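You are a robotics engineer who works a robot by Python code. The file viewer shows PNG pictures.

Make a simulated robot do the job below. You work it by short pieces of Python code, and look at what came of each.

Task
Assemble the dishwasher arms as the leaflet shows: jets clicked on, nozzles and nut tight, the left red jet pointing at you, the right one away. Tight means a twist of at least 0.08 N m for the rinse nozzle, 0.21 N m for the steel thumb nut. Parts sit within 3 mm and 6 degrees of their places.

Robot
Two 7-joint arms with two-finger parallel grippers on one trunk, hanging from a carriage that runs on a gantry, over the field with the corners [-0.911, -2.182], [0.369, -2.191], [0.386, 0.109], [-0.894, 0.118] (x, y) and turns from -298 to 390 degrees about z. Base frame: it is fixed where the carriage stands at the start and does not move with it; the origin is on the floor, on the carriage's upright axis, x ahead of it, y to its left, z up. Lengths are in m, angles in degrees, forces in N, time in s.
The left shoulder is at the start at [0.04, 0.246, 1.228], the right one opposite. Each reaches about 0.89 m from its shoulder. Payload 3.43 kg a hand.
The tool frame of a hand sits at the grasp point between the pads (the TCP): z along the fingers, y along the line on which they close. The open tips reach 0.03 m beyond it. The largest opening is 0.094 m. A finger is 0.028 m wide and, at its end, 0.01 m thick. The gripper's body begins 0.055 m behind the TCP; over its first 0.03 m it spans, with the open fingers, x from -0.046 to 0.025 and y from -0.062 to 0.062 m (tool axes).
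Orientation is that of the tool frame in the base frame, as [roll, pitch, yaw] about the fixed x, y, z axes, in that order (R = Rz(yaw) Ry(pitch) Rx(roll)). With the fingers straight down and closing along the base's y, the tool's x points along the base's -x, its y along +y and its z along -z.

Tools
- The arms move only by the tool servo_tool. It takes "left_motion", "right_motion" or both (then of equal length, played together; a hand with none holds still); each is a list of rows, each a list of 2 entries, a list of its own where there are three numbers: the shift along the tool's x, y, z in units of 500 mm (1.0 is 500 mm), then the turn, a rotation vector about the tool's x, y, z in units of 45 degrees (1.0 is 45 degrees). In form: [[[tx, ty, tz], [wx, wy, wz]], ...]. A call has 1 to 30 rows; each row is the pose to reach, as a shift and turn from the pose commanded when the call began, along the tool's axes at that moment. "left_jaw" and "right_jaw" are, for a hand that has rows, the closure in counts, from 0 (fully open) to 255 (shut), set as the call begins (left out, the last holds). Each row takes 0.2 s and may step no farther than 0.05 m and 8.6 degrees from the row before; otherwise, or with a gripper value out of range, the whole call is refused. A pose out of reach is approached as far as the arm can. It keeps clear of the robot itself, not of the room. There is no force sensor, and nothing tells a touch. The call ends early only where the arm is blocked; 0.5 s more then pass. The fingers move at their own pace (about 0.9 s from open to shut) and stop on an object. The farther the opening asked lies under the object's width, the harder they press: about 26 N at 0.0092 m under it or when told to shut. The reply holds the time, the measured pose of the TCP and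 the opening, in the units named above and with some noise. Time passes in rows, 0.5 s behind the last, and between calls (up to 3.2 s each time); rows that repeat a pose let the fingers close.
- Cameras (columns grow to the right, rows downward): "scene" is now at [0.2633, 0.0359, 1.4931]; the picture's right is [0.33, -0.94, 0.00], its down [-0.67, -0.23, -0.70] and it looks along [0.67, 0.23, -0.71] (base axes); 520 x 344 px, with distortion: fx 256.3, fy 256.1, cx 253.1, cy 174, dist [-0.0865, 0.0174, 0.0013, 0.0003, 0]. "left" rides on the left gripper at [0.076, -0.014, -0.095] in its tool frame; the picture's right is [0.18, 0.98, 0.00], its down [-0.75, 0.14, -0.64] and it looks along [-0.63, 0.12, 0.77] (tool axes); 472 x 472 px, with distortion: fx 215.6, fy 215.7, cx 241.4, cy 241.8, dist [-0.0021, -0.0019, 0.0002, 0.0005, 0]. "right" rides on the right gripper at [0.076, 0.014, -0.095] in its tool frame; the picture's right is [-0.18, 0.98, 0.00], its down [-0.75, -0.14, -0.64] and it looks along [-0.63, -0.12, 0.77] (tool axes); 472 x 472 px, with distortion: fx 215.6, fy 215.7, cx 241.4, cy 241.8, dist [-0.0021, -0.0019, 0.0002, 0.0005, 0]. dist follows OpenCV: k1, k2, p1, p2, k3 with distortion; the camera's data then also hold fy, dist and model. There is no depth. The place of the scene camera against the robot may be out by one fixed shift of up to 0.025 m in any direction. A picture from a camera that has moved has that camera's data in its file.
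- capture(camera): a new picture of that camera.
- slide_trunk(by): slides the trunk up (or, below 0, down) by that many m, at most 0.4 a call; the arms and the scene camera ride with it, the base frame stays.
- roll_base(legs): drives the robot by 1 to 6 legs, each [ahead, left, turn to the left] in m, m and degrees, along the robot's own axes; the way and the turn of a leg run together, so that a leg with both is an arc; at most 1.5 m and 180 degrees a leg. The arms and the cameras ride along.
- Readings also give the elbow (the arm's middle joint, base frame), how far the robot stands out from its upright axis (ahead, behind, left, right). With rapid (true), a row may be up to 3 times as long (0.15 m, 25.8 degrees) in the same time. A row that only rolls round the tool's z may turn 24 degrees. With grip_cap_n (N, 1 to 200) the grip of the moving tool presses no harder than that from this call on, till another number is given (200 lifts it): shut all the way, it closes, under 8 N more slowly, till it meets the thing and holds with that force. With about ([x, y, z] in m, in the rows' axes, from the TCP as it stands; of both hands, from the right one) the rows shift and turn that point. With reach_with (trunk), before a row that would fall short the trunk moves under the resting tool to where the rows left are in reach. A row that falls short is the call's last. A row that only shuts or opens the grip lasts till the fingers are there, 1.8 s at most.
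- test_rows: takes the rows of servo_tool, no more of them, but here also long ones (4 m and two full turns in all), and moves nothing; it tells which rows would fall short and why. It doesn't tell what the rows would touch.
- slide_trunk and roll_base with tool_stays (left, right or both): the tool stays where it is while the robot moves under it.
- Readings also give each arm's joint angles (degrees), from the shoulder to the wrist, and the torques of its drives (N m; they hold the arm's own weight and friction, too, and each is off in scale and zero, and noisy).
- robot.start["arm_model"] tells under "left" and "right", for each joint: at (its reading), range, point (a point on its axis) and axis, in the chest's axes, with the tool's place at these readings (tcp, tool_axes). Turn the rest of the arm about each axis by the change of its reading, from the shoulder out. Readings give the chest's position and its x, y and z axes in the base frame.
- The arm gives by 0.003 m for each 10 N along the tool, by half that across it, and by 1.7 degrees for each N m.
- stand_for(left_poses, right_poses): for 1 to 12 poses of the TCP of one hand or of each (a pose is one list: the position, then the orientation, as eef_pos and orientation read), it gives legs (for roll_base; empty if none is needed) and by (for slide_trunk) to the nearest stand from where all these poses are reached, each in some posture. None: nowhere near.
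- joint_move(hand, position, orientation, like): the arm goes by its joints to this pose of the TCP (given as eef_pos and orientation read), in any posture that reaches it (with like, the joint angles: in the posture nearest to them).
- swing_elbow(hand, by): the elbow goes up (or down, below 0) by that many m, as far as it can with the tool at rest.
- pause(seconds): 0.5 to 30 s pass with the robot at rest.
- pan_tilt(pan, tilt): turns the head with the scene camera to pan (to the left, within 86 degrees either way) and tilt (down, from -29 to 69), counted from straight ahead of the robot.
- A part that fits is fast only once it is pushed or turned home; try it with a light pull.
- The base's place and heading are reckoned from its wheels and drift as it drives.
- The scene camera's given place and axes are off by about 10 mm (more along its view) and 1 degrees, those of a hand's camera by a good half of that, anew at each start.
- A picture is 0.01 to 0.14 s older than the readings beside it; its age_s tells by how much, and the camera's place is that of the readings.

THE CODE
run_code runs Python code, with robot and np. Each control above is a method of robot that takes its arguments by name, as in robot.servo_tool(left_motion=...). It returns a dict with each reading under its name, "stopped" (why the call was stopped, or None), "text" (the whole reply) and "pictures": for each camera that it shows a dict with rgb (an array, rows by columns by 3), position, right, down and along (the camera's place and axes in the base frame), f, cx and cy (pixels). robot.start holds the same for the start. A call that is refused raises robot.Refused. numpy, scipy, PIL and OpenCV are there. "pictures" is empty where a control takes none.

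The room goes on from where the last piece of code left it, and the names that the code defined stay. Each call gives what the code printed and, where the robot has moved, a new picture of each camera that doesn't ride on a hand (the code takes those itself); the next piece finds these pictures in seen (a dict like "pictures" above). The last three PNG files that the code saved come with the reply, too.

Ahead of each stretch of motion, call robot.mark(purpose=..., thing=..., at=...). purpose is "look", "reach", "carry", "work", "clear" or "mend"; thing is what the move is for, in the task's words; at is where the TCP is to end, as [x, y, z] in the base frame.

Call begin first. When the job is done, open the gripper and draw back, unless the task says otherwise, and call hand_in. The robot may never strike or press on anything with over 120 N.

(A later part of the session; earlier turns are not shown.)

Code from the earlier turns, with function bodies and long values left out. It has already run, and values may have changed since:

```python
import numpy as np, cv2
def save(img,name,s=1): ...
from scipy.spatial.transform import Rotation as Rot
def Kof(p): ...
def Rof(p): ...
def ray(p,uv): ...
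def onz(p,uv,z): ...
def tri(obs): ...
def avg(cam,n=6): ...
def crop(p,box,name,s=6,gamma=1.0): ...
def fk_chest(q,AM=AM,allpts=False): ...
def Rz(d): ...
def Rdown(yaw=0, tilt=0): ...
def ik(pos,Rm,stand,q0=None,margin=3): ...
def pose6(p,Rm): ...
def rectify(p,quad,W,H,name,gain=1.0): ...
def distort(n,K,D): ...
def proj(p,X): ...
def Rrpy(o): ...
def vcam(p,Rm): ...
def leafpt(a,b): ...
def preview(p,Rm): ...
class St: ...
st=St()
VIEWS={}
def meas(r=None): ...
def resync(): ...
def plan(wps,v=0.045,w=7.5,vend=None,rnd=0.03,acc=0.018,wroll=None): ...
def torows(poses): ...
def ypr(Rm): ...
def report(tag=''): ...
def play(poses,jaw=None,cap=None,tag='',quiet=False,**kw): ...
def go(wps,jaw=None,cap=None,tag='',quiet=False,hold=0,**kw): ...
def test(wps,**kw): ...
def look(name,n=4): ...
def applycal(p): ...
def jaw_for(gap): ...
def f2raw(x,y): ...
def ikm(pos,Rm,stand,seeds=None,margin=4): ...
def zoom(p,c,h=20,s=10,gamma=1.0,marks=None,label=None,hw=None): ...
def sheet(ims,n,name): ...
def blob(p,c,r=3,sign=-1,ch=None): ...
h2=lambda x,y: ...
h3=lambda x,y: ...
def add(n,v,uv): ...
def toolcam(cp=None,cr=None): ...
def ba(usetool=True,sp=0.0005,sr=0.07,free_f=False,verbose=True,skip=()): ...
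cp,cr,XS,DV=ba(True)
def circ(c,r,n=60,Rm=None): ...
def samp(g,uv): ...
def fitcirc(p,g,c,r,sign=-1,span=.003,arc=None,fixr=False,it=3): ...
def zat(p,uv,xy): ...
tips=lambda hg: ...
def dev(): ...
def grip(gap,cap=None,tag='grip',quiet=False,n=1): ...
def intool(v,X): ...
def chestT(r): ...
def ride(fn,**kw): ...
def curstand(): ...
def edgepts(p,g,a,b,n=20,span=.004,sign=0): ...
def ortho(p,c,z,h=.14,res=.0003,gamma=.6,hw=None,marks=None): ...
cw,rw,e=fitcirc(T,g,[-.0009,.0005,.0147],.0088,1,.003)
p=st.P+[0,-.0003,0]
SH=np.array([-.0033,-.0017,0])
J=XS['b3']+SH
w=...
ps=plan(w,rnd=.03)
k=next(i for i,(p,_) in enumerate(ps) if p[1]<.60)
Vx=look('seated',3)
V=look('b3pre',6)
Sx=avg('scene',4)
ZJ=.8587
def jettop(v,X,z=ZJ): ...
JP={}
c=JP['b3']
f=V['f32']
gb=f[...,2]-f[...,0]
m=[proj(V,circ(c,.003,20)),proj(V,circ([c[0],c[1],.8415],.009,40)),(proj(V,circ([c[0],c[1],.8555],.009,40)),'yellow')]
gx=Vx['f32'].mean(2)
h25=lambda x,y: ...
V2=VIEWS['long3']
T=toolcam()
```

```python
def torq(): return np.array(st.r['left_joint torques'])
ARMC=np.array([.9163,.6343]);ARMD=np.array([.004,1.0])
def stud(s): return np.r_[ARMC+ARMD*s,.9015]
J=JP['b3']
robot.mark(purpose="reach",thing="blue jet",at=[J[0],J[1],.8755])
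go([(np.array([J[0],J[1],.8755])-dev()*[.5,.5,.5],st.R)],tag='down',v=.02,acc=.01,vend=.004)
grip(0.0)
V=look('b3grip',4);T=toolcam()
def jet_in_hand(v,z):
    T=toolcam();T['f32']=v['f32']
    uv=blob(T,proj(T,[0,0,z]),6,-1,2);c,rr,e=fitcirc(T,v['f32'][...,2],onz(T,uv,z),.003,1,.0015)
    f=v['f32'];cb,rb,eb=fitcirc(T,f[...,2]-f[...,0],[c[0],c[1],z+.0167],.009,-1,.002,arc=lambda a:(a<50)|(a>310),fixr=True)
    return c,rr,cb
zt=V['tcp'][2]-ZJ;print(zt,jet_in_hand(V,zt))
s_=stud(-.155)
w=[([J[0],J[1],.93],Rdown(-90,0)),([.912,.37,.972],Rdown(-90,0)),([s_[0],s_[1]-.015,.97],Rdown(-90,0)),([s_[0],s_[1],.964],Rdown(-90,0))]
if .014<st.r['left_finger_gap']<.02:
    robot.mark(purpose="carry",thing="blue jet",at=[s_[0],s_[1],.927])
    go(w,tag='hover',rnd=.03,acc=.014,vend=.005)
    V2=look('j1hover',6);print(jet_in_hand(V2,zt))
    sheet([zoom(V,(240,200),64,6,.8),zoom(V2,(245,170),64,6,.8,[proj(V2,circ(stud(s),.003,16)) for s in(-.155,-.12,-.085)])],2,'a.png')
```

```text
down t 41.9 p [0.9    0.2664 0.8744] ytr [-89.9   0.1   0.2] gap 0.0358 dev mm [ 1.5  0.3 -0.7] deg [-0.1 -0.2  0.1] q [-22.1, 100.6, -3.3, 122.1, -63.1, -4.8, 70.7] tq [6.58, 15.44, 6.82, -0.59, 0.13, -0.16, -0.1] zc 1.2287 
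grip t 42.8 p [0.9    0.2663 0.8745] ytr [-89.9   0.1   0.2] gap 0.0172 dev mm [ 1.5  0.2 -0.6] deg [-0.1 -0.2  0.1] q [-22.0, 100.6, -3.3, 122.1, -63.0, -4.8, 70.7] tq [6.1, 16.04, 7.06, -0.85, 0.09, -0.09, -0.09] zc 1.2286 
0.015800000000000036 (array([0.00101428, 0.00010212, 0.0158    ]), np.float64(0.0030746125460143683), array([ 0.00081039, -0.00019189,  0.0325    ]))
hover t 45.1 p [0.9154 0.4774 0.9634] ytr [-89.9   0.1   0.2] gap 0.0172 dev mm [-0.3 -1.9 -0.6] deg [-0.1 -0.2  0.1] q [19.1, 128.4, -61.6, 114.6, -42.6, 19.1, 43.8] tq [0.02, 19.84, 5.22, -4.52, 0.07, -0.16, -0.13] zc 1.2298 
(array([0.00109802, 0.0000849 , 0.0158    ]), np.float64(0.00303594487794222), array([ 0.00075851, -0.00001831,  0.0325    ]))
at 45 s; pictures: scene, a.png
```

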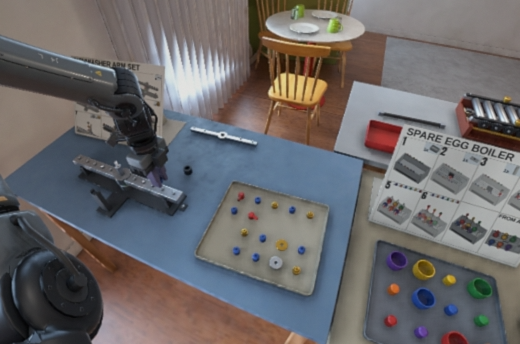

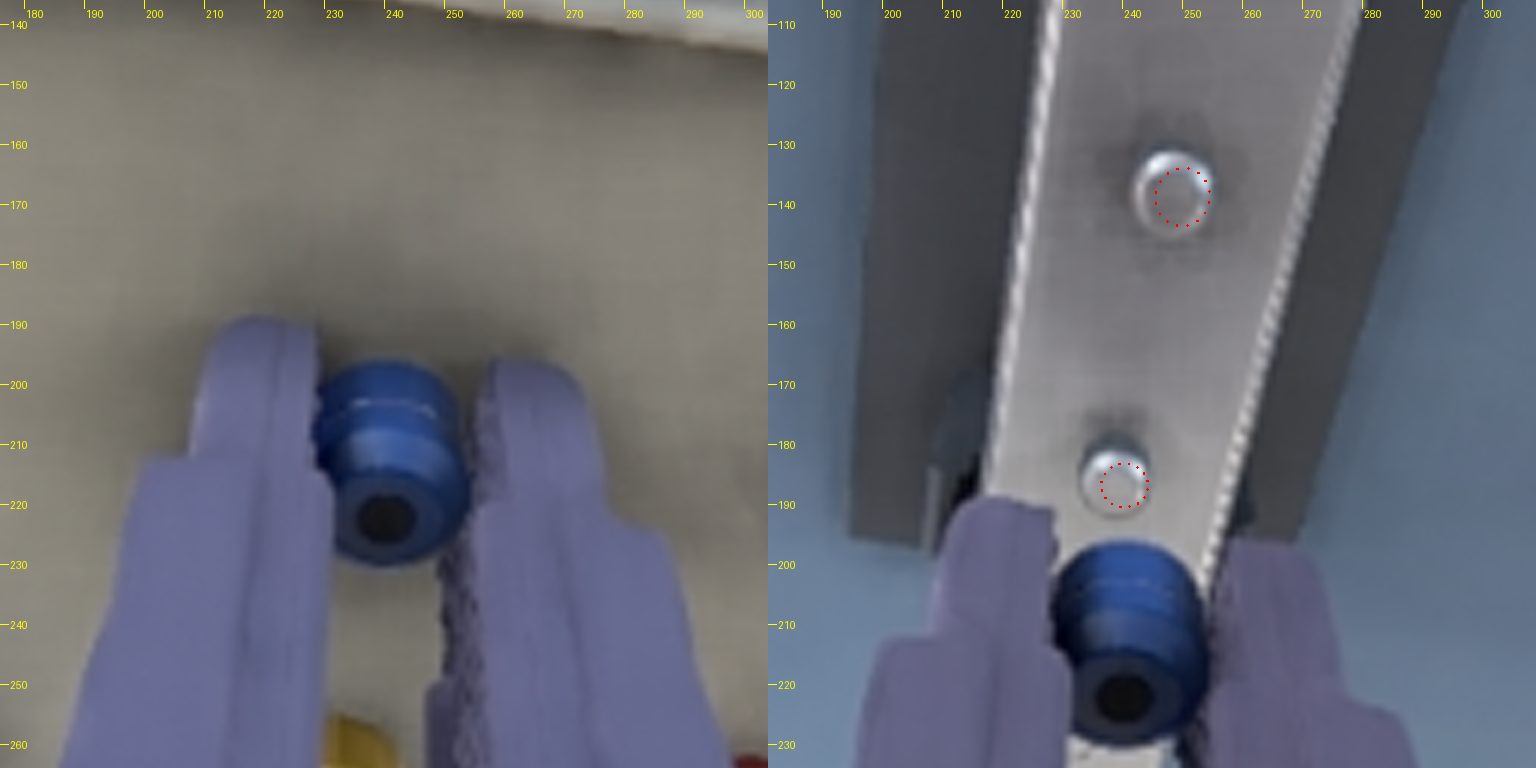

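```python
from scipy.optimize import minimize
def ringscore(v,g,C,rings,arc=None,h=.00035):
    a=np.radians(np.arange(0,360,7.5))
    if arc is not None:a=a[arc(np.degrees(a))]
    u=np.c_[np.cos(a),np.sin(a),0*a];sc=0
    for r_,dz,wt in rings:
        base=C[:,None,:]+[0,0,dz]
        i1=samp(g,proj(v,base+u*(r_+h)));i0=samp(g,proj(v,base+u*(r_-h)))
        sc=sc+wt*np.sqrt(np.abs(i1-i0)+2).mean(1)
    return sc
def findring(v,X,rings,rng=.003,arc=None,g=None):
    g=v['f32'].mean(2) if g is None else g;X=np.array(X,float)
    for R0,stp in((rng,rng/10),(rng/8,rng/64)):
        d=np.arange(-R0,R0+1e-9,stp);dx,dy=np.meshgrid(d,d);C=X+np.c_[dx.ravel(),dy.ravel(),0*dx.ravel()]
        sc=ringscore(v,g,C,rings,arc);X=C[sc.argmax()]
    return X,float(sc.max())
STUD=[(.003,0,1),(.0045,-.0015,1)]
def studmarks(v,c): return [proj(v,circ(c,.003,16)),proj(v,circ(c-[0,0,.0015],.0045,20))]
def armedges(v,y0,y1,x0=None,z=.8932):
    g=v['f32'].mean(2);x0=x0 or ARMC[0]
    E=[edgepts(v,g,[x0+sg*.016,y0,z],[x0+sg*.016,y1,z],span=.003,sign=sg) for sg in(-1,1)]
    return np.median(E[0][:,0]),np.median(E[1][:,0])
ims=[]
for s in(-.155,-.12,-.085):
    c,sc=findring(V2,stud(s),STUD);print(s,c.round(4),((c-stud(s))*1e3).round(2),round(sc,1));ims.append(zoom(V2,proj(V2,c),14,14,.9,studmarks(V2,c)))
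print(armedges(V2,.495,.53))
for s in(-.155,-.12,-.085,-.05,.05,-.195):
    c,sc=findring(Vx,stud(s),STUD);print(s,c.round(4),((c-stud(s))*1e3).round(2),round(sc,1))
sheet(ims,3,'a.png')
```

```text
-0.155 [0.9142 0.4786 0.9015] [-1.5  -0.69  0.  ] 10.0
-0.12 [0.9146 0.514  0.9015] [-1.2  -0.25  0.  ] 12.6
-0.085 [0.9147 0.5493 0.9015] [-1.25  0.    0.  ] 12.7
(np.float64(0.8982732780378466), np.float64(0.9313604637513058))
-0.155 [0.9154 0.4827 0.9015] [-0.28  3.38  0.  ] 7.6
-0.12 [0.9156 0.5171 0.9015] [-0.21  2.79  0.  ] 9.0
-0.085 [0.9161 0.549  0.9015] [ 0.16 -0.25  0.  ] 8.1
-0.05 [0.9165 0.5842 0.9015] [ 0.39 -0.09  0.  ] 9.5
0.05 [0.9165 0.6848 0.9015] [0.   0.49 0.  ] 11.1
-0.195 [0.9151 0.4427 0.9015] [-0.39  3.38  0.  ] 8.4
at 45 s; pictures: a.png
```

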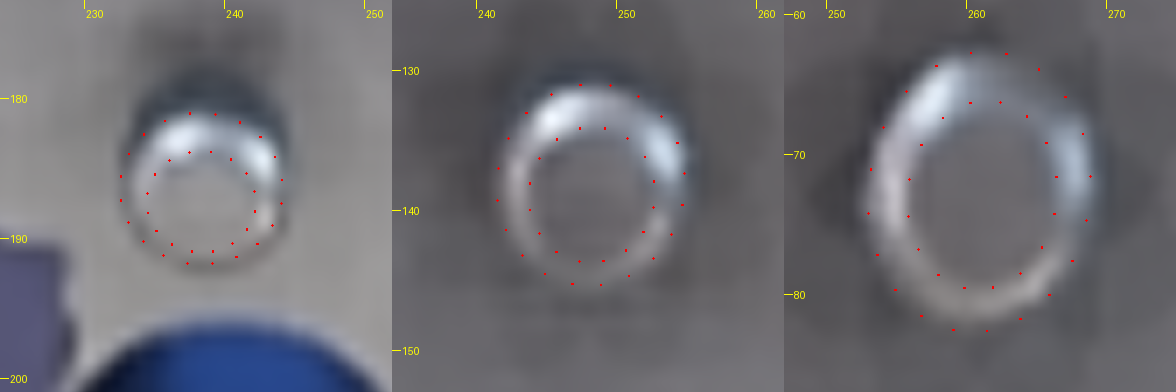

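```python
p=st.P+[-.0011,.001,0]
go([([p[0],p[1],.939],st.R)],tag='low hover',v=.014,acc=.008,vend=.003)
V3=look('j1low',6)
def fitarm(v,ss,target,verbose=True,rng=.003):
    """studs ss seen in v -> place of stud 'target' with the height taken from the known spacing"""
    cs=[]
    for s in ss:
        c,sc=findring(v,stud(s),STUD,rng);cs.append(c)
    cs=np.array(cs);o=v['position'];k=1.0
    if len(ss)>1:
        k0=np.polyfit(ss,cs[:,1],1)[0];k=1+(k0-1)*0.75
    cc=o+(cs-o)/k
    est=np.array([c+np.r_[ARMD*(target-s),0] for c,s in zip(cc,ss)])
    if verbose: print('studs',ss,((cs-[stud(s) for s in ss])[:,:2]*1e3).round(1).tolist(),'scale',round(k,4),'->',est.mean(0).round(4))
    return est.mean(0),cs
tg,cs=fitarm(V3,[-.12,-.085],-.155)
c,rr,cb=jet_in_hand(V3,zt);jb=V3['tcp']+V3['Rt']@np.r_[(c[:2]+cb[:2])/2,cb[2]];print('jet bottom',jb.round(4),'err',((tg-jb)*1e3).round(2),armedges(V3,.495,.53))
sheet([zoom(V3,(245,160),90,4,.8,sum([studmarks(V3,c) for c in cs],[]))],1,'a.png')
```

```text
low hover t 46.1 p [0.9148 0.4763 0.9385] ytr [-89.9   0.1   0.2] gap 0.0172 dev mm [ 0.2 -4.  -0.5] deg [-0.1 -0.2  0.1] q [18.6, 125.5, -63.5, 113.8, -41.1, 16.3, 43.7] tq [0.12, 19.0, 5.01, -4.46, 0.14, -0.2, -0.12] zc 1.2298 
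studs [-0.12, -0.085] [[-0.1, -1.7], [-0.2, -1.5]] scale 1.0054 -> [0.9154 0.4778 0.9022]
jet bottom [0.9149 0.4773 0.906 ] err [ 0.53  0.58 -3.8 ] (np.float64(0.8992994486684273), np.float64(0.9322911360333395))
at 46 s; pictures: scene, a.png
```

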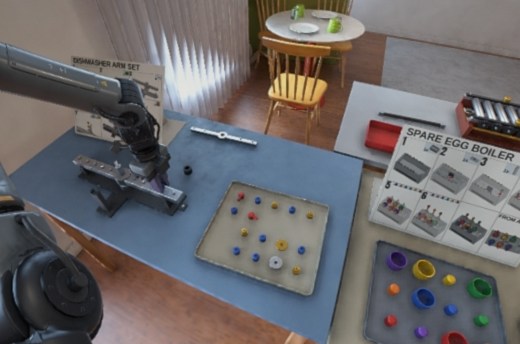

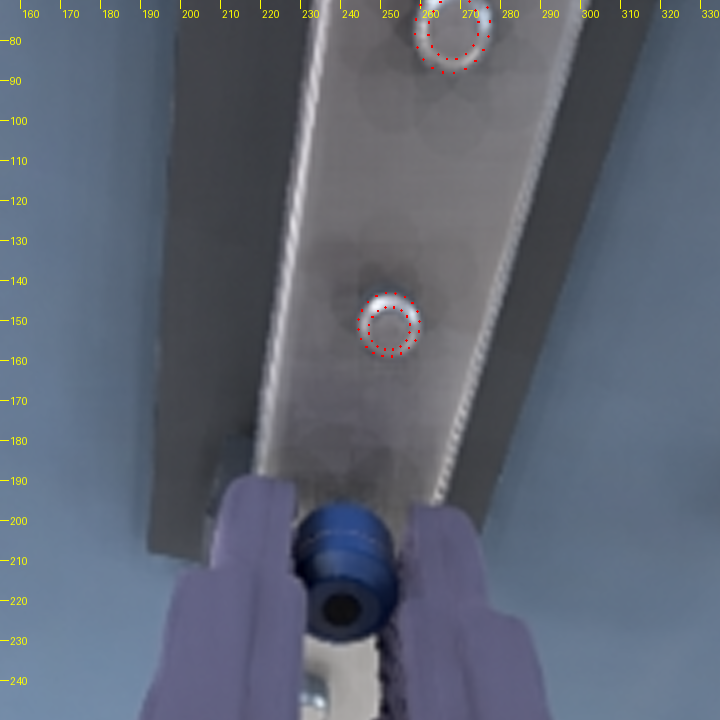

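```python
robot.mark(purpose="work",thing="blue jet",at=[.915,.478,.926])
p=st.P+[.0005,.0006,0]
go([([p[0],p[1],.937],st.R),([p[0],p[1],.9262],st.R)],tag='push1',v=.005,acc=.005,vend=.003,rnd=.002)
V4=look('j1push1',4)
tg,cs=fitarm(V4,[-.12,-.085],-.155)
c,rr,cb=jet_in_hand(V4,zt);jb=V4['tcp']+V4['Rt']@np.r_[(c[:2]+cb[:2])/2,cb[2]];print(c.round(4),cb.round(4),'jet bottom',jb.round(4),'err',((tg-jb)*1e3).round(2))
sheet([zoom(V4,(245,190),50,8,.8)],1,'a.png')
```

```text
push1 t 47.1 p [0.9144 0.4787 0.9298] ytr [-89.9   0.2   0.1] gap 0.0172 dev mm [-0.7 -2.2  3.6] deg [-0.2 -0.1  0.1] q [18.3, 124.2, -64.2, 113.0, -40.4, 15.7, 43.4] tq [0.0, 17.85, 3.5, -5.14, 0.06, -1.37, -0.06] zc 1.23 
studs [-0.12, -0.085] [[-0.9, -0.4], [-1.0, 0.3]] scale 1.0149 -> [0.9145 0.4796 0.9033]
[0.0011 0.0001 0.0158] [ 0.0008 -0.0001  0.0325] jet bottom [0.9144 0.4796 0.8973] err [0.05 0.02 5.96]
at 47 s; pictures: scene, a.png
```

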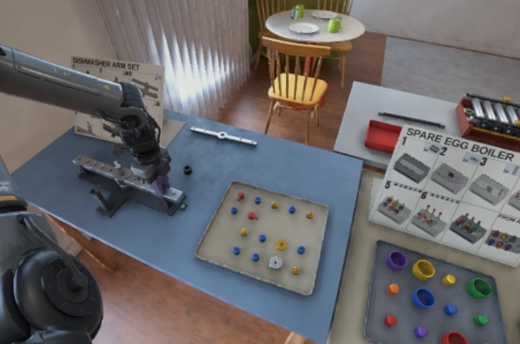

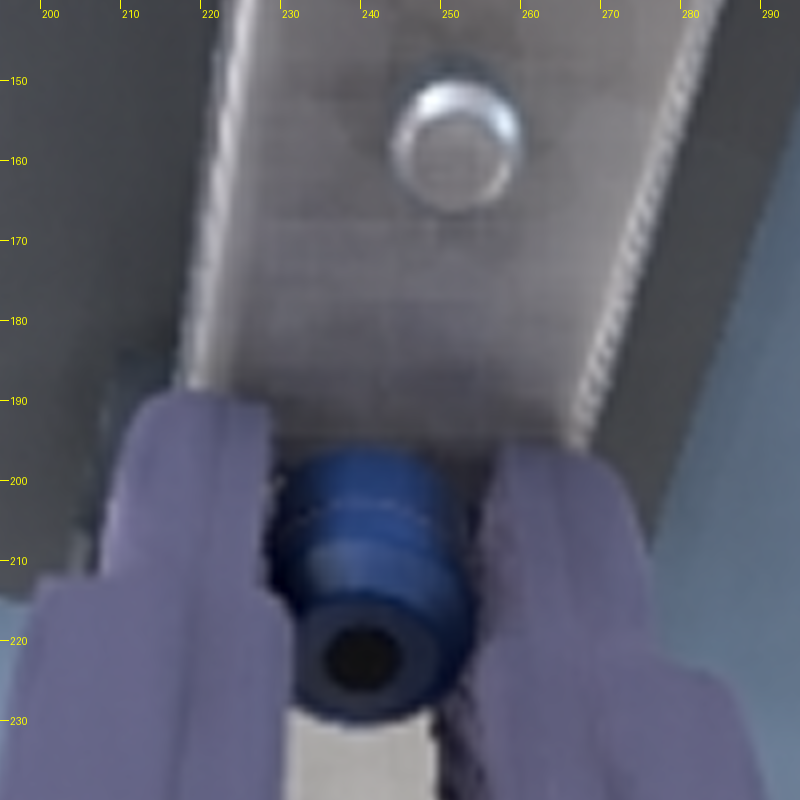

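```python
go([([st.P[0],st.P[1]-.0008,.9205],st.R)],tag='push2',v=.004,acc=.005,vend=.003)
V5=look('j1push2',4)
def jetcheck(v,ss,target,zt):
    tg,cs=fitarm(v,ss,target)
    c,rr,cb=jet_in_hand(v,zt);jb=v['tcp']+v['Rt']@np.r_[(c[:2]+cb[:2])/2,cb[2]];print('in hand',c.round(4),cb.round(4),'jet bottom',jb.round(4),'err',((tg-jb)*1e3).round(2));return tg-jb
jetcheck(V5,[-.12,-.085],-.155,zt)
sheet([zoom(V4,(245,190),50,8,.8),zoom(V5,(245,190),50,8,.8)],2,'a.png')
```

```text
push2 t 47.8 p [0.9152 0.4773 0.9275] ytr [-89.9  -0.   -0.2] gap 0.0172 dev mm [ 0.1 -2.8  7. ] deg [-0.   0.2  0.1] q [18.2, 123.9, -64.0, 112.9, -40.7, 15.6, 43.4] tq [-1.55, 13.2, 1.96, -5.57, 1.09, -2.23, -0.08] zc 1.2301 
studs [-0.12, -0.085] [[-0.5, -1.2], [-0.5, -1.0]] scale 1.0034 -> [0.9152 0.4783 0.9019]
in hand [0.0008 0.     0.0158] [ 0.0006 -0.0001  0.0325] jet bottom [0.915 0.478 0.895] err [0.11 0.29 6.9 ]
at 48 s; pictures: scene, a.png
```

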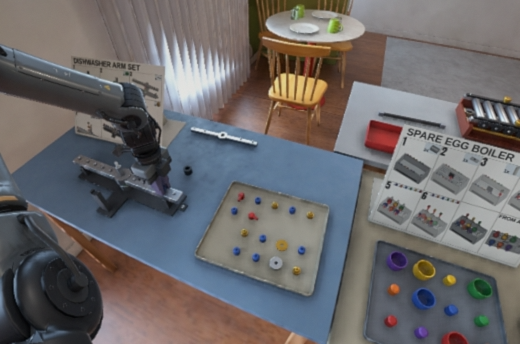

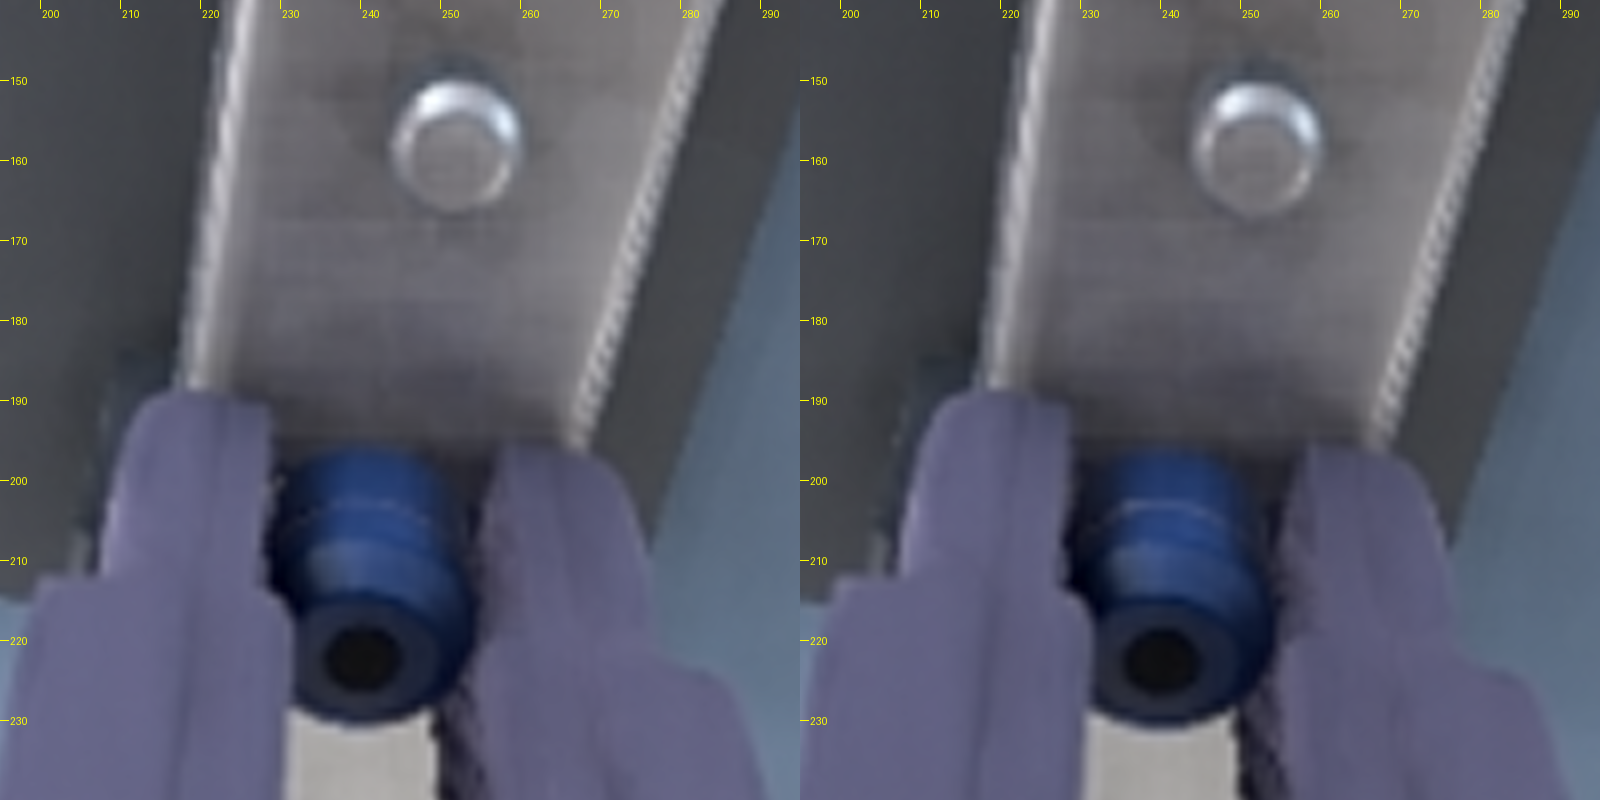

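```python
L3=VIEWS['long3'];T=toolcam();T['f32']=L3['f32'];g=L3['f32'].mean(2)
# in-hand long arm: z of stud tops from spacing; tool z points down
def findringT(X,rings,rng=.003,arc=None): return findring(T,X,rings,rng,arc,g)
for z in(.0095,.0105,.0115,.0125):
    a=findringT([.0497,0,z],[(.003,0,1),(.0045,.0015,1)],.002)[0];b=findringT([.0847,0,z],[(.003,0,1),(.0045,.0015,1)],.002)[0]
    h=fitcirc(T,g,cw+[0,0,z-.0105],.0088,1,.003)[0]
    print(z,a.round(4),b.round(4),round(b[0]-a[0],4),onz(T,(228.2,283.7),z).round(4),'hole',h.round(4))
for z in(.017,.018,.019,.020): print('base near edge',z,onz(T,(228.5,271.6),z).round(4))
for nm,v in(('low',V3),('push1',V4),('push2',V5)):
    T2=toolcam();T2['f32']=v['f32'];gg=v['f32'].mean(2)
    z0=v['tcp'][2]-.9015
    cs=[findring(T2,intool(v,stud(s))*[1,1,0]+[0,0,.026 if nm!='low' else .037],[(.003,0,1),(.0045,.0015,1)],.003,None,gg) for s in(-.12,-.085)]
    c,rr,cb=jet_in_hand(v,zt)
    print(nm,[proj(T2,c_[0]).round(2) for c_ in cs],[c_[0].round(4) for c_ in cs],proj(T2,c).round(2),proj(T2,cb+[.009,0,0]).round(2))
sheet([zoom(V4,(262,90),30,10,.8),zoom(V5,(262,90),30,10,.8)],2,'a.png')
```

```text
0.0095 [ 0.0508 -0.0001  0.0095] [ 0.086  -0.0002  0.0095] 0.0352 [-0.0498  0.0002  0.0095] hole [-0.0001  0.0002  0.0137]
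0.0105 [0.0506 0.0001 0.0105] [ 0.0862 -0.0001  0.0105] 0.0356 [-0.051   0.0003  0.0105] hole [-0.0008  0.0003  0.0147]
0.0115 [0.0503 0.0002 0.0115] [0.0863 0.0001 0.0115] 0.0359 [-0.0523  0.0005  0.0115] hole [-0.0015  0.0004  0.0157]
0.0125 [0.0501 0.0003 0.0125] [0.0865 0.0002 0.0125] 0.0364 [-0.0535  0.0006  0.0125] hole [-0.0022  0.0006  0.0167]
base near edge 0.017 [-0.0451 -0.0006  0.017 ]
base near edge 0.018 [-0.0462 -0.0004  0.018 ]
base near edge 0.019 [-0.0473 -0.0003  0.019 ]
base near edge 0.02 [-0.0484 -0.0002  0.02  ]
low [array([252.42, 152.2 ]), array([268.35,  77.25])] [array([0.0364, 0.0009, 0.037 ]), array([0.0716, 0.001 , 0.037 ])] [240.3  222.43] [242.45 196.19]
push1 [array([252.02, 159.36]), array([269.32,  79.85])] [array([0.0359, 0.0002, 0.026 ]), array([0.071 , 0.0004, 0.026 ])] [240.3  222.43] [242.46 196.3 ]
push2 [array([252.12, 159.57]), array([269.64,  79.76])] [array([0.0358, 0.0003, 0.026 ]), array([0.0711, 0.0005, 0.026 ])] [240.18 222.81] [242.32 196.61]
at 48 s; pictures: a.png
```

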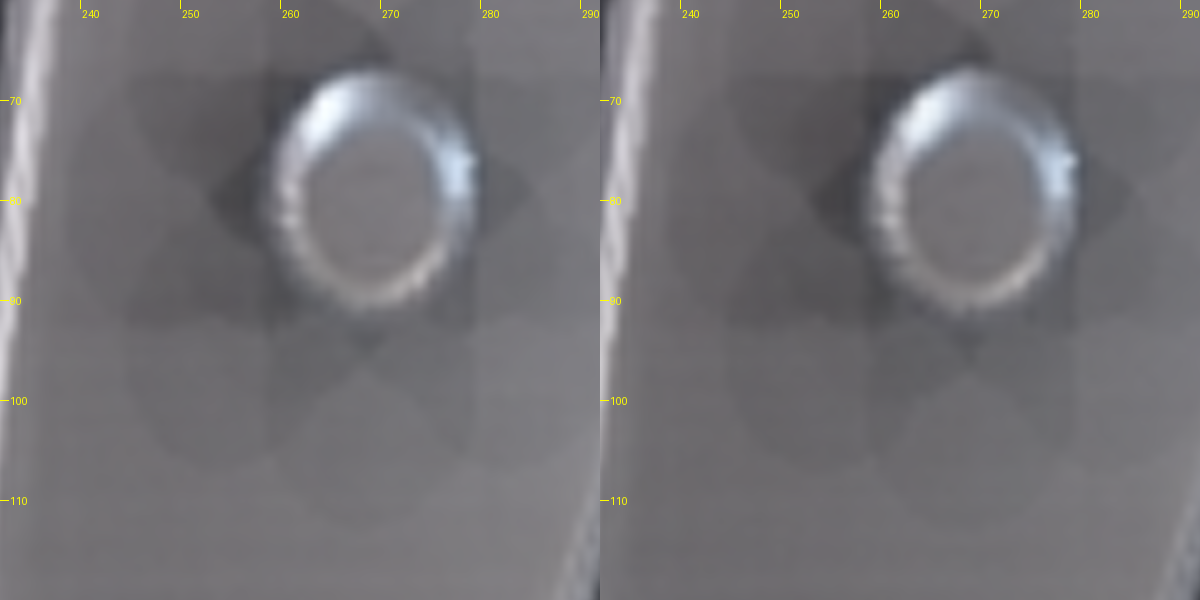

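```python
def relcheck(v,ss=(.035,.07),zs=.026,show=True):
    T2=toolcam();T2['f32']=v['f32'];gg=v['f32'].mean(2)
    cs=[findring(T2,[s+.001,.0003,zs],[(.003,0,1),(.0045,.0015,1)],.004,None,gg)[0] for s in ss]
    uv=blob(T2,proj(T2,[0,0,.016]),7,-1,2);c,rr,e=fitcirc(T2,v['f32'][...,2],onz(T2,uv,.016),.003,1,.0015)
    print('studs px',[proj(T2,c_).round(2).tolist() for c_ in cs],'jet top px',proj(T2,c).round(2),round(rr,5))
go([([st.P[0],st.P[1],.9295],st.R)],tag='ease',v=.008,acc=.008,vend=.004)
V6=look('j1ease',4);relcheck(V6)
go([([st.P[0],st.P[1],.9345],st.R)],cap=2,tag='pull',v=.002,acc=.004,vend=.002)
V7=look('j1pull',4);relcheck(V7)
sheet([zoom(V6,(245,190),50,8,.8),zoom(V7,(245,190),50,8,.8)],2,'a.png')
```

```text
ease t 48.7 p [0.9151 0.4773 0.9279] ytr [-90.    0.1  -0.1] gap 0.0171 dev mm [ 0.  -2.8 -1.6] deg [-0.1  0.1 -0. ] q [18.3, 124.1, -64.1, 113.0, -40.5, 15.6, 43.4] tq [1.46, 20.15, 5.67, -5.13, 0.2, -0.4, -0.07] zc 1.2296 
studs px [[252.02, 159.9], [269.36, 80.35]] jet top px [240.24 223.48] 0.00304
pull t 49.7 p [0.9152 0.4796 0.9336] ytr [-90.    0.2  -0.1] gap 0.0178 dev mm [ 0.1 -0.5 -0.9] deg [-0.2  0.1 -0. ] q [18.5, 124.9, -63.8, 113.2, -40.8, 16.2, 43.4] tq [1.07, 20.24, 5.24, -4.21, 0.01, -0.1, -0.12] zc 1.2298 
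studs px [[250.77, 157.61], [266.9, 81.57]] jet top px [240.21 223.49] 0.00303
at 50 s; pictures: scene, a.png
```

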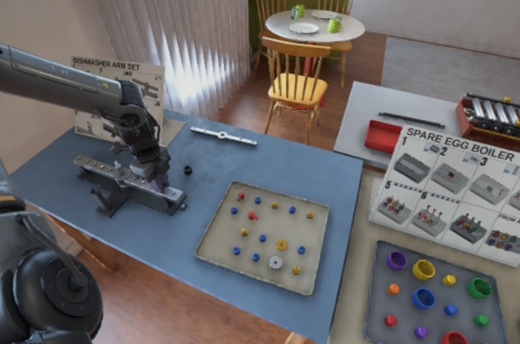

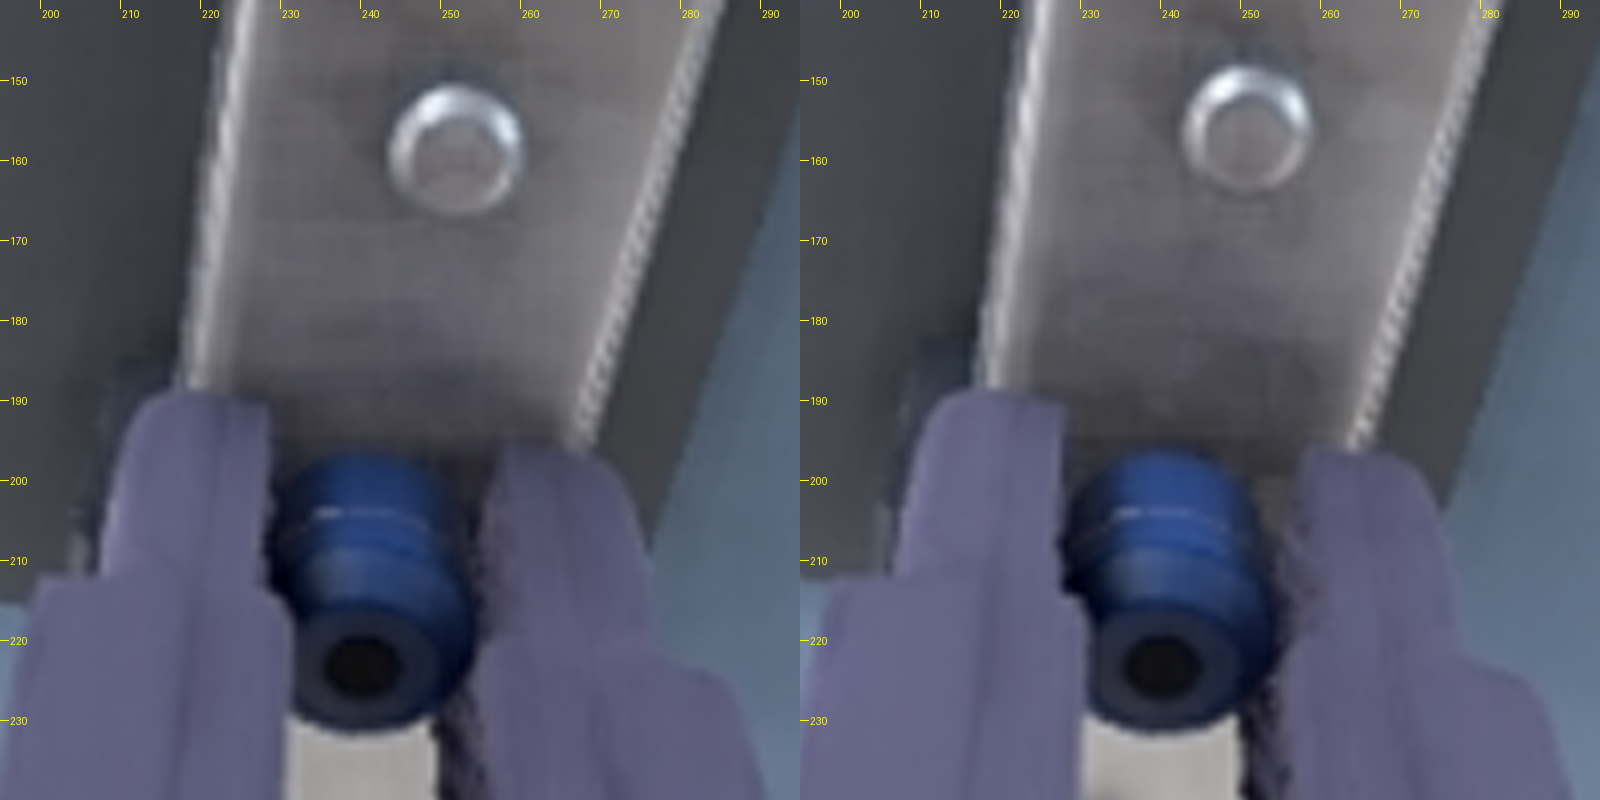

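```python
def jac(q,tip=.03):
    def f(q):
        T_,O=fk_chest(q);return T_+O@[0,0,tip],O
    p0,O0=f(q);J=np.zeros((6,7))
    for i in range(7):
        d=np.array(q,float);d[i]+=.01;p,O=f(d);J[:3,i]=(p-p0)/np.radians(.01);J[3:,i]=Rot.from_matrix(O@O0.T).as_rotvec()/np.radians(.01)
    Rb=Rz(curstand()[2]);return np.vstack([Rb@J[:3],Rb@J[3:]])
def force(r1,r0):
    J=jac(r1['left_joint angles']);dt=np.array(r1['left_joint torques'])-r0['left_joint torques'];W=1/np.array([1,1,.6,.6,.15,.15,.06])
    F=np.linalg.lstsq((J[:3].T*W[:,None]),dt*W,rcond=None)[0];return F.round(1)
lg={t:r_ for t,_,_,r_ in st.log}
for t in('push1','push2','ease','pull'): print(t,force(lg[t],lg['low hover']),force(lg[t],lg['pull']))
print(jac(lg['push2']['left_joint angles']).round(2))
print(lg['push2']['text'])
```

```text
push1 [ 3.2  3.7 -8.2] [  3.9   3.8 -11.3]
push2 [  8.4   4.2 -24. ] [  9.1   4.4 -27.1]
ease [0.8 0.4 2.9] [ 1.5  0.6 -0.2]
pull [-0.8 -0.1  3.1] [0. 0. 0.]
[[ 0.26  0.13  0.37 -0.35  0.21 -0.15  0.  ]
 [-0.2   0.36 -0.31 -0.34 -0.2  -0.16 -0.  ]
 [ 0.15  0.37  0.19 -0.11 -0.    0.   -0.  ]
 [-0.61  0.75 -0.37 -0.43 -0.66 -0.73  0.  ]
 [-0.79 -0.58 -0.76  0.65 -0.7   0.69  0.  ]
 [-0.    0.31 -0.53 -0.63 -0.27  0.    1.  ]]
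time: 47.8
left_eef_pos: [0.9152, 0.4773, 0.9275]
left_orientation: [-179.8, 0.0, 90.1]
left_finger_gap: 0.0172
left_joint angles: [18.2, 123.9, -64.0, 112.9, -40.7, 15.6, 43.4]
left_joint torques: [-1.55, 13.2, 1.96, -5.57, 1.09, -2.23, -0.08]
left_elbow: [0.7071, 0.5261, 1.3906]
right_eef_pos: [0.6115, -0.2139, 1.2417]
right_orientation: [180.0, 0.1, 142.0]
right_finger_gap: 0.0938
right_joint angles: [169.3, 14.1, -137.7, 115.7, -37.4, 60.4, -172.3]
right_joint torques: [8.92, 1.52, 2.45, -7.78, 0.04, -0.02, -0.09]
right_elbow: [0.2815, -0.2195, 1.5543]
left joints allow a turn about the tool's z of: [240.0, -130.0]
trunk travel left (down, up): [-0.462, 0.319]
robot x, y, heading: [0.374, 0.0962, -37.5]
stands out: [0.425, 0.094, 0.709, 0.381]
chest position: [0.3733, 0.0977, 1.2301]
chest axes: [[0.7893, -0.614, 0.0], [0.614, 0.7893, 0.0005], [-0.0003, -0.0005, 1.0]]
head pan, tilt: [61.9, 48.0]
at 50 s; pictures: none, as the robot has not moved
```

```python
robot.mark(purpose="mend",thing="blue jet",at=[.915,.479,.9336])
grip(.025,cap=200)
V8=look('j1free',6);relcheck(V8,zs=.031)
sheet([zoom(V7,(245,190),50,8,.8),zoom(V8,(245,190),50,8,.8)],2,'a.png')
def heightcheck(v,ss=(.035,.07),zs=.026,x0=.001,verbose=True):
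    """height of the jet's top over the stud tops, from the neighbours on the camera's side"""
    T2=toolcam();T2['f32']=v['f32'];gg=v['f32'].mean(2);o=T2['position']
    for it in range(2):
        cs=np.array([findring(T2,[s+x0,.0003,zs],[(.003,0,1),(.0045,.0015,1)],.004 if it==0 else .0015,None,gg)[0] for s in ss])
        k=(cs[1,0]-cs[0,0])/(ss[1]-ss[0]);cc=o+(cs-o)/k;zs=cc[0,2];x0=cc[0,0]-ss[0]
    uv=blob(T2,proj(T2,[x0,0,zs-.010]),7,-1,2);c,rr,e=fitcirc(T2,v['f32'][...,2],onz(T2,uv,zs-.010),.003,1,.0015)
    t=(x0-o[0])/(c[0]-o[0]);zt_=o[2]+t*(c[2]-o[2])
    if verbose: print('stud plane',round(zs,4),'axis x',round(x0,4),'y',cc[:,1].round(4),'jet y',round(o[1]+t*(c[1]-o[1]),4),'jet top over stud top mm',round((zs-zt_)*1e3,2))
    return zs-zt_
for v,zs in((V4,.026),(V5,.026),(V6,.026),(V7,.031),(V8,.031)): heightcheck(v,zs=zs)
```

```text
grip t 50.3 p [0.9153 0.4797 0.9338] ytr [-90.    0.2  -0.1] gap 0.0248 dev mm [ 0.2 -0.4 -0.7] deg [-0.2  0.1 -0. ] q [18.5, 124.9, -63.8, 113.2, -40.8, 16.2, 43.4] tq [0.55, 19.68, 5.14, -4.07, 0.05, -0.12, -0.1] zc 1.2298 
studs px [[250.92, 156.74], [267.04, 80.7]] jet top px [239.52 219.34] 0.00285
stud plane 0.0257 axis x 0.001 y [0.0002 0.0004] jet y 0.0001 jet top over stud top mm 9.87
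stud plane 0.0252 axis x 0.0011 y [0.0002 0.0004] jet y -0.0 jet top over stud top mm 9.82
stud plane 0.0252 axis x 0.0009 y [0.0002 0.0004] jet y 0.0001 jet top over stud top mm 10.14
stud plane 0.031 axis x 0.0005 y [-0.0001  0.0001] jet y 0.0001 jet top over stud top mm 15.38
stud plane 0.0318 axis x 0.0004 y [-0.      0.0001] jet y -0.0003 jet top over stud top mm 11.69
at 50 s; pictures: scene, a.png
```

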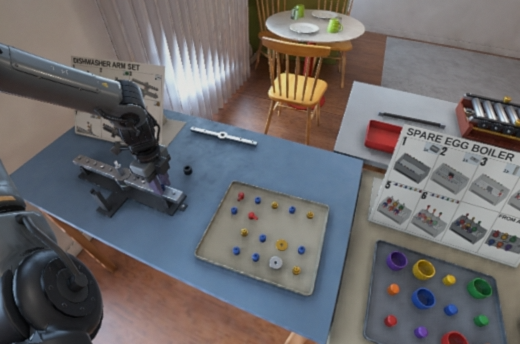

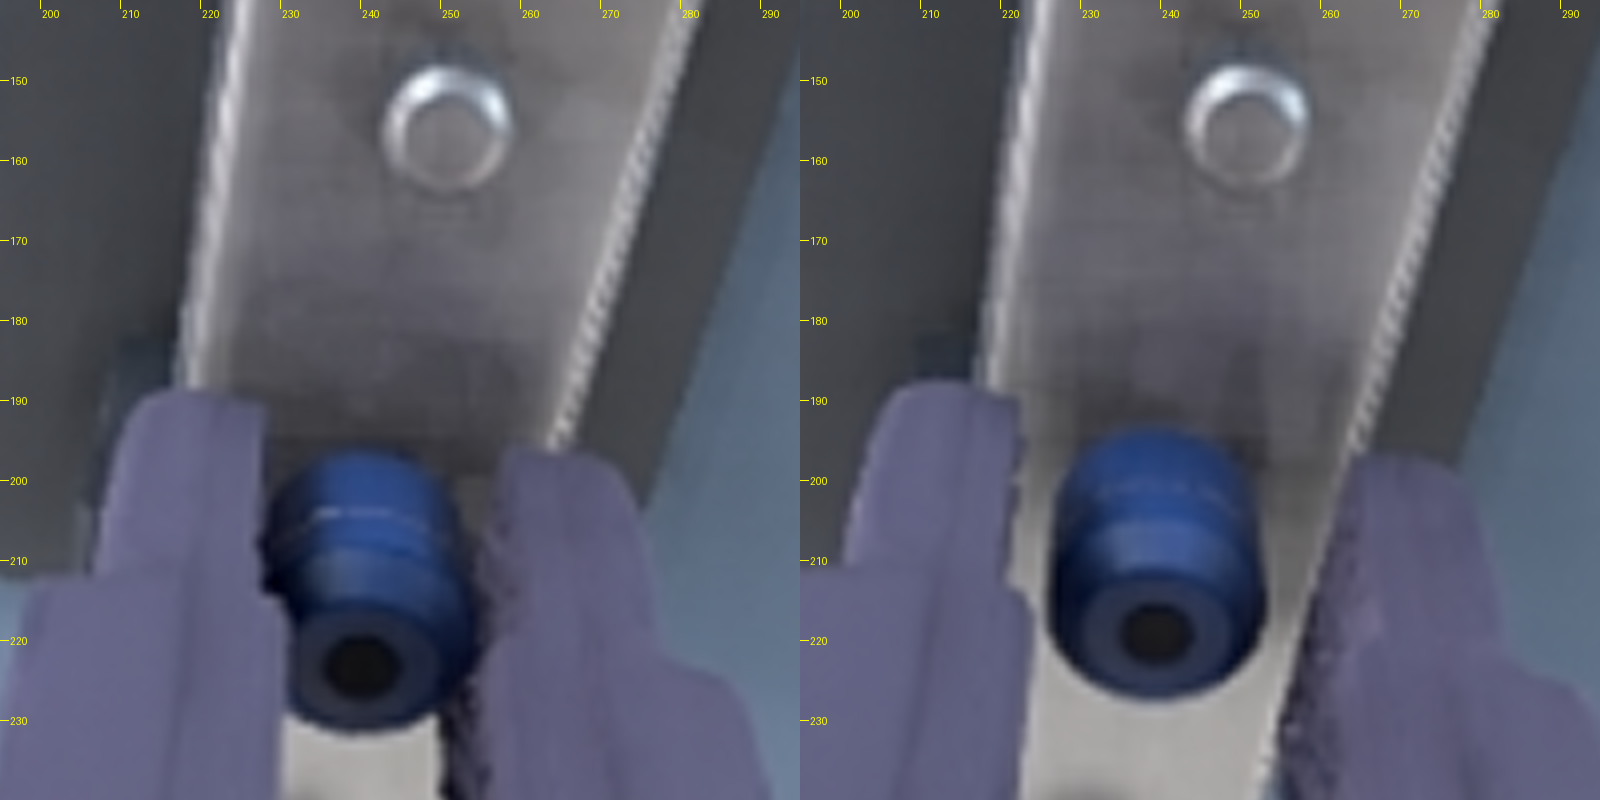

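```python
lg=lambda:st.log[-1][3]
grip(0.0,quiet=True)
z0=st.P[2]
go([([st.P[0],st.P[1],z0+.009],st.R)],tag='lift clear',v=.008,acc=.008,vend=.004)
V9=look('j1clear',4);relcheck(V9,zs=.04);heightcheck(V9,zs=.04)
r0=lg()
c,rr,cb=jet_in_hand(V9,.0201);print(c,cb)
e=jetcheck(V9,[-.12,-.085],-.155,.0201)
```

```text
lift clear t 51.6 p [0.9156 0.4783 0.9437] ytr [-90.    0.2  -0.1] gap 0.0169 dev mm [ 0.5 -1.8  0.2] deg [-0.2  0.1 -0. ] q [18.8, 126.0, -63.3, 113.7, -41.4, 17.1, 43.5] tq [0.57, 19.02, 5.29, -4.26, 0.02, 0.01, -0.1] zc 1.2298 
studs px [[250.53, 152.19], [265.7, 79.52]] jet top px [240.13 219.48] 0.00286
stud plane 0.0395 axis x 0.0004 y [0.     0.0002] jet y 0.0001 jet top over stud top mm 19.51
[0.00032616 0.00010815 0.0201    ] [ 0.00022684 -0.00006601  0.0368    ]
studs [-0.12, -0.085] [[0.0, -1.5], [0.0, -0.9]] scale 1.0139 -> [0.9155 0.4784 0.9033]
in hand [0.0003 0.0001 0.0201] [ 0.0002 -0.0001  0.0368] jet bottom [0.9156 0.4784 0.9069] err [-0.06 -0.06 -3.57]
at 52 s; pictures: scene
```

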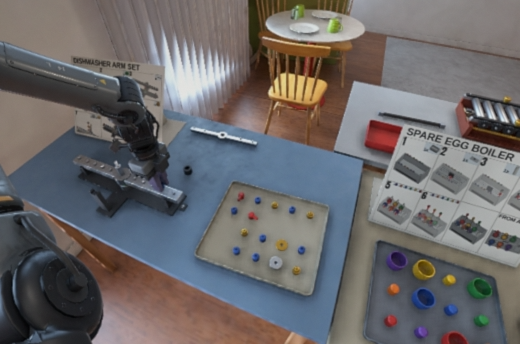

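```python
robot.mark(purpose="work",thing="blue jet",at=[.915,.478,.934])
p0=st.P.copy();PV=[]
for z in(.9340,.9305,.926,.921):
    ov=max(0,.9345-z)
    go([([p0[0]-.13*ov,p0[1]-.06*ov,z],st.R)],tag=f'press {z}',v=.005,acc=.005,vend=.003)
    F=force(lg(),r0);print('   F',F);v=look(f'j1p{z}',3);PV.append(v);heightcheck(v,zs=.030);relcheck(v,zs=.030)
    if F[2]<-42: break
```

```text
press 0.934 t 52.5 p [0.9153 0.4789 0.9332] ytr [-90.    0.2  -0.2] gap 0.0169 dev mm [ 0.3 -1.2 -0.8] deg [-0.2  0.2 -0. ] q [18.5, 124.7, -63.8, 113.1, -40.9, 16.2, 43.4] tq [0.86, 19.45, 4.66, -4.21, 0.2, -0.33, -0.06] zc 1.2299 
   F [ 1.3  0.7 -2.3]
stud plane 0.0312 axis x 0.0004 y [-0.0003 -0.    ] jet y 0.0001 jet top over stud top mm 11.14
studs px [[250.55, 157.04], [266.85, 80.76]] jet top px [240.11 219.47] 0.00287
press 0.9305 t 53.1 p [0.9152 0.4789 0.9329] ytr [-90.    0.2  -0.2] gap 0.0169 dev mm [ 0.6 -1.   2.4] deg [-0.2  0.2 -0. ] q [18.5, 124.6, -63.9, 113.1, -40.9, 16.2, 43.4] tq [0.21, 17.61, 3.78, -4.3, 0.37, -0.82, -0.03] zc 1.23 
   F [ 3.2  1.8 -9. ]
stud plane 0.0304 axis x 0.0003 y [0.0004 0.0005] jet y 0.0001 jet top over stud top mm 10.23
studs px [[251.72, 157.89], [268.03, 81.38]] jet top px [240.06 219.49] 0.0029
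press 0.926 t 53.7 p [0.9153 0.4789 0.9328] ytr [-89.9  -0.   -0.4] gap 0.0169 dev mm [ 1.3 -0.7  6.8] deg [-0.   0.4  0.1] q [18.4, 124.5, -63.7, 113.1, -41.0, 16.1, 43.5] tq [-1.65, 12.64, 2.56, -5.28, 1.0, -1.5, -0.12] zc 1.2304 
   F [  7.1   2.7 -22.4]
stud plane 0.0304 axis x 0.0003 y [0.0004 0.0005] jet y 0.0 jet top over stud top mm 10.29
studs px [[251.73, 157.84], [268.24, 81.08]] jet top px [240.01 219.47] 0.00288
press 0.921 t 54.6 p [0.9151 0.4787 0.9277] ytr [-89.9  -0.   -0.1] gap 0.0172 dev mm [ 1.8 -0.6  6.7] deg [-0.   0.1  0.1] q [18.4, 124.0, -64.1, 113.1, -40.6, 15.5, 43.5] tq [-1.39, 12.06, 2.41, -3.88, 1.07, -1.17, -0.13] zc 1.2302 
   F [  6.1   1.3 -23.4]
stud plane 0.0259 axis x 0.0001 y [0.0003 0.0005] jet y 0.0 jet top over stud top mm 10.25
studs px [[251.8, 160.97], [269.06, 82.32]] jet top px [239.95 223.86] 0.003
at 55 s; pictures: scene
```

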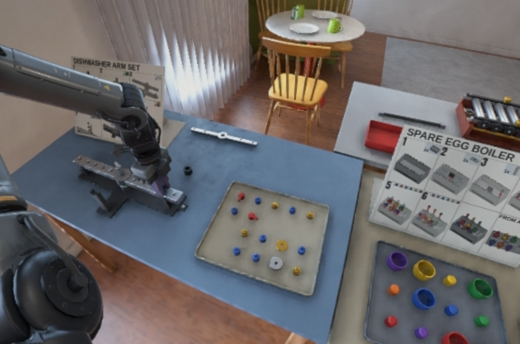

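```python
go([([p0[0],p0[1]-.0005,.9275],st.R)],tag='ease',v=.008,acc=.008,vend=.004);print('   F',force(lg(),r0))
v=look('j1e2',3);heightcheck(v,zs=.026);relcheck(v)
grip(0.0,cap=2,tag='relax');print('   F',force(lg(),r0))
v=look('j1e3',3);heightcheck(v,zs=.026);relcheck(v)
go([([st.P[0],st.P[1],.9335],st.R)],tag='pull',v=.003,acc=.004,vend=.002);print('   F',force(lg(),r0))
v2=look('j1e4',3);heightcheck(v2,zs=.031);relcheck(v2,zs=.031)
sheet([zoom(v,(245,190),50,8,.8),zoom(v2,(245,190),50,8,.8)],2,'a.png')
```

```text
ease t 55.0 p [0.9152 0.4787 0.9277] ytr [-89.9  -0.   -0.1] gap 0.0168 dev mm [ 0.1 -0.9  0.2] deg [-0.   0.1  0.1] q [18.4, 124.1, -64.1, 113.0, -40.7, 15.6, 43.4] tq [0.41, 18.21, 5.22, -3.59, 0.5, -0.26, -0.13] zc 1.2297 
   F [ 1.8 -0.4 -4.2]
stud plane 0.0257 axis x 0.0001 y [0.0004 0.0005] jet y 0.0 jet top over stud top mm 10.38
studs px [[251.96, 161.29], [269.15, 82.63]] jet top px [239.97 224.23] 0.00301
relax t 55.7 p [0.9153 0.4786 0.9276] ytr [-89.8  -0.1  -0.2] gap 0.0176 dev mm [ 0.2 -1.   0.1] deg [0.1 0.2 0.2] q [18.3, 124.0, -64.0, 112.9, -40.8, 15.5, 43.5] tq [0.18, 17.77, 5.15, -4.11, 0.42, -0.21, -0.12] zc 1.2301 
   F [ 1.6 -0.2 -4.2]
stud plane 0.0256 axis x 0.0001 y [0.0003 0.0005] jet y 0.0 jet top over stud top mm 10.34
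studs px [[251.87, 161.16], [269.05, 82.43]] jet top px [239.97 224.24] 0.00297
pull t 56.6 p [0.9149 0.4775 0.9321] ytr [-89.9  -0.    0. ] gap 0.0178 dev mm [-0.2 -2.1 -1.4] deg [-0.   0.   0.1] q [18.4, 124.4, -63.7, 113.2, -41.0, 15.8, 43.5] tq [1.18, 20.92, 5.39, -4.21, 0.13, -0.06, -0.1] zc 1.2301 
   F [0.3 0.  2.4]
stud plane 0.0259 axis x 0.0001 y [0.0003 0.0004] jet y 0.0001 jet top over stud top mm 10.42
studs px [[251.89, 160.83], [268.96, 82.25]] jet top px [240.04 224.02] 0.00304
at 57 s; pictures: scene, a.png
```

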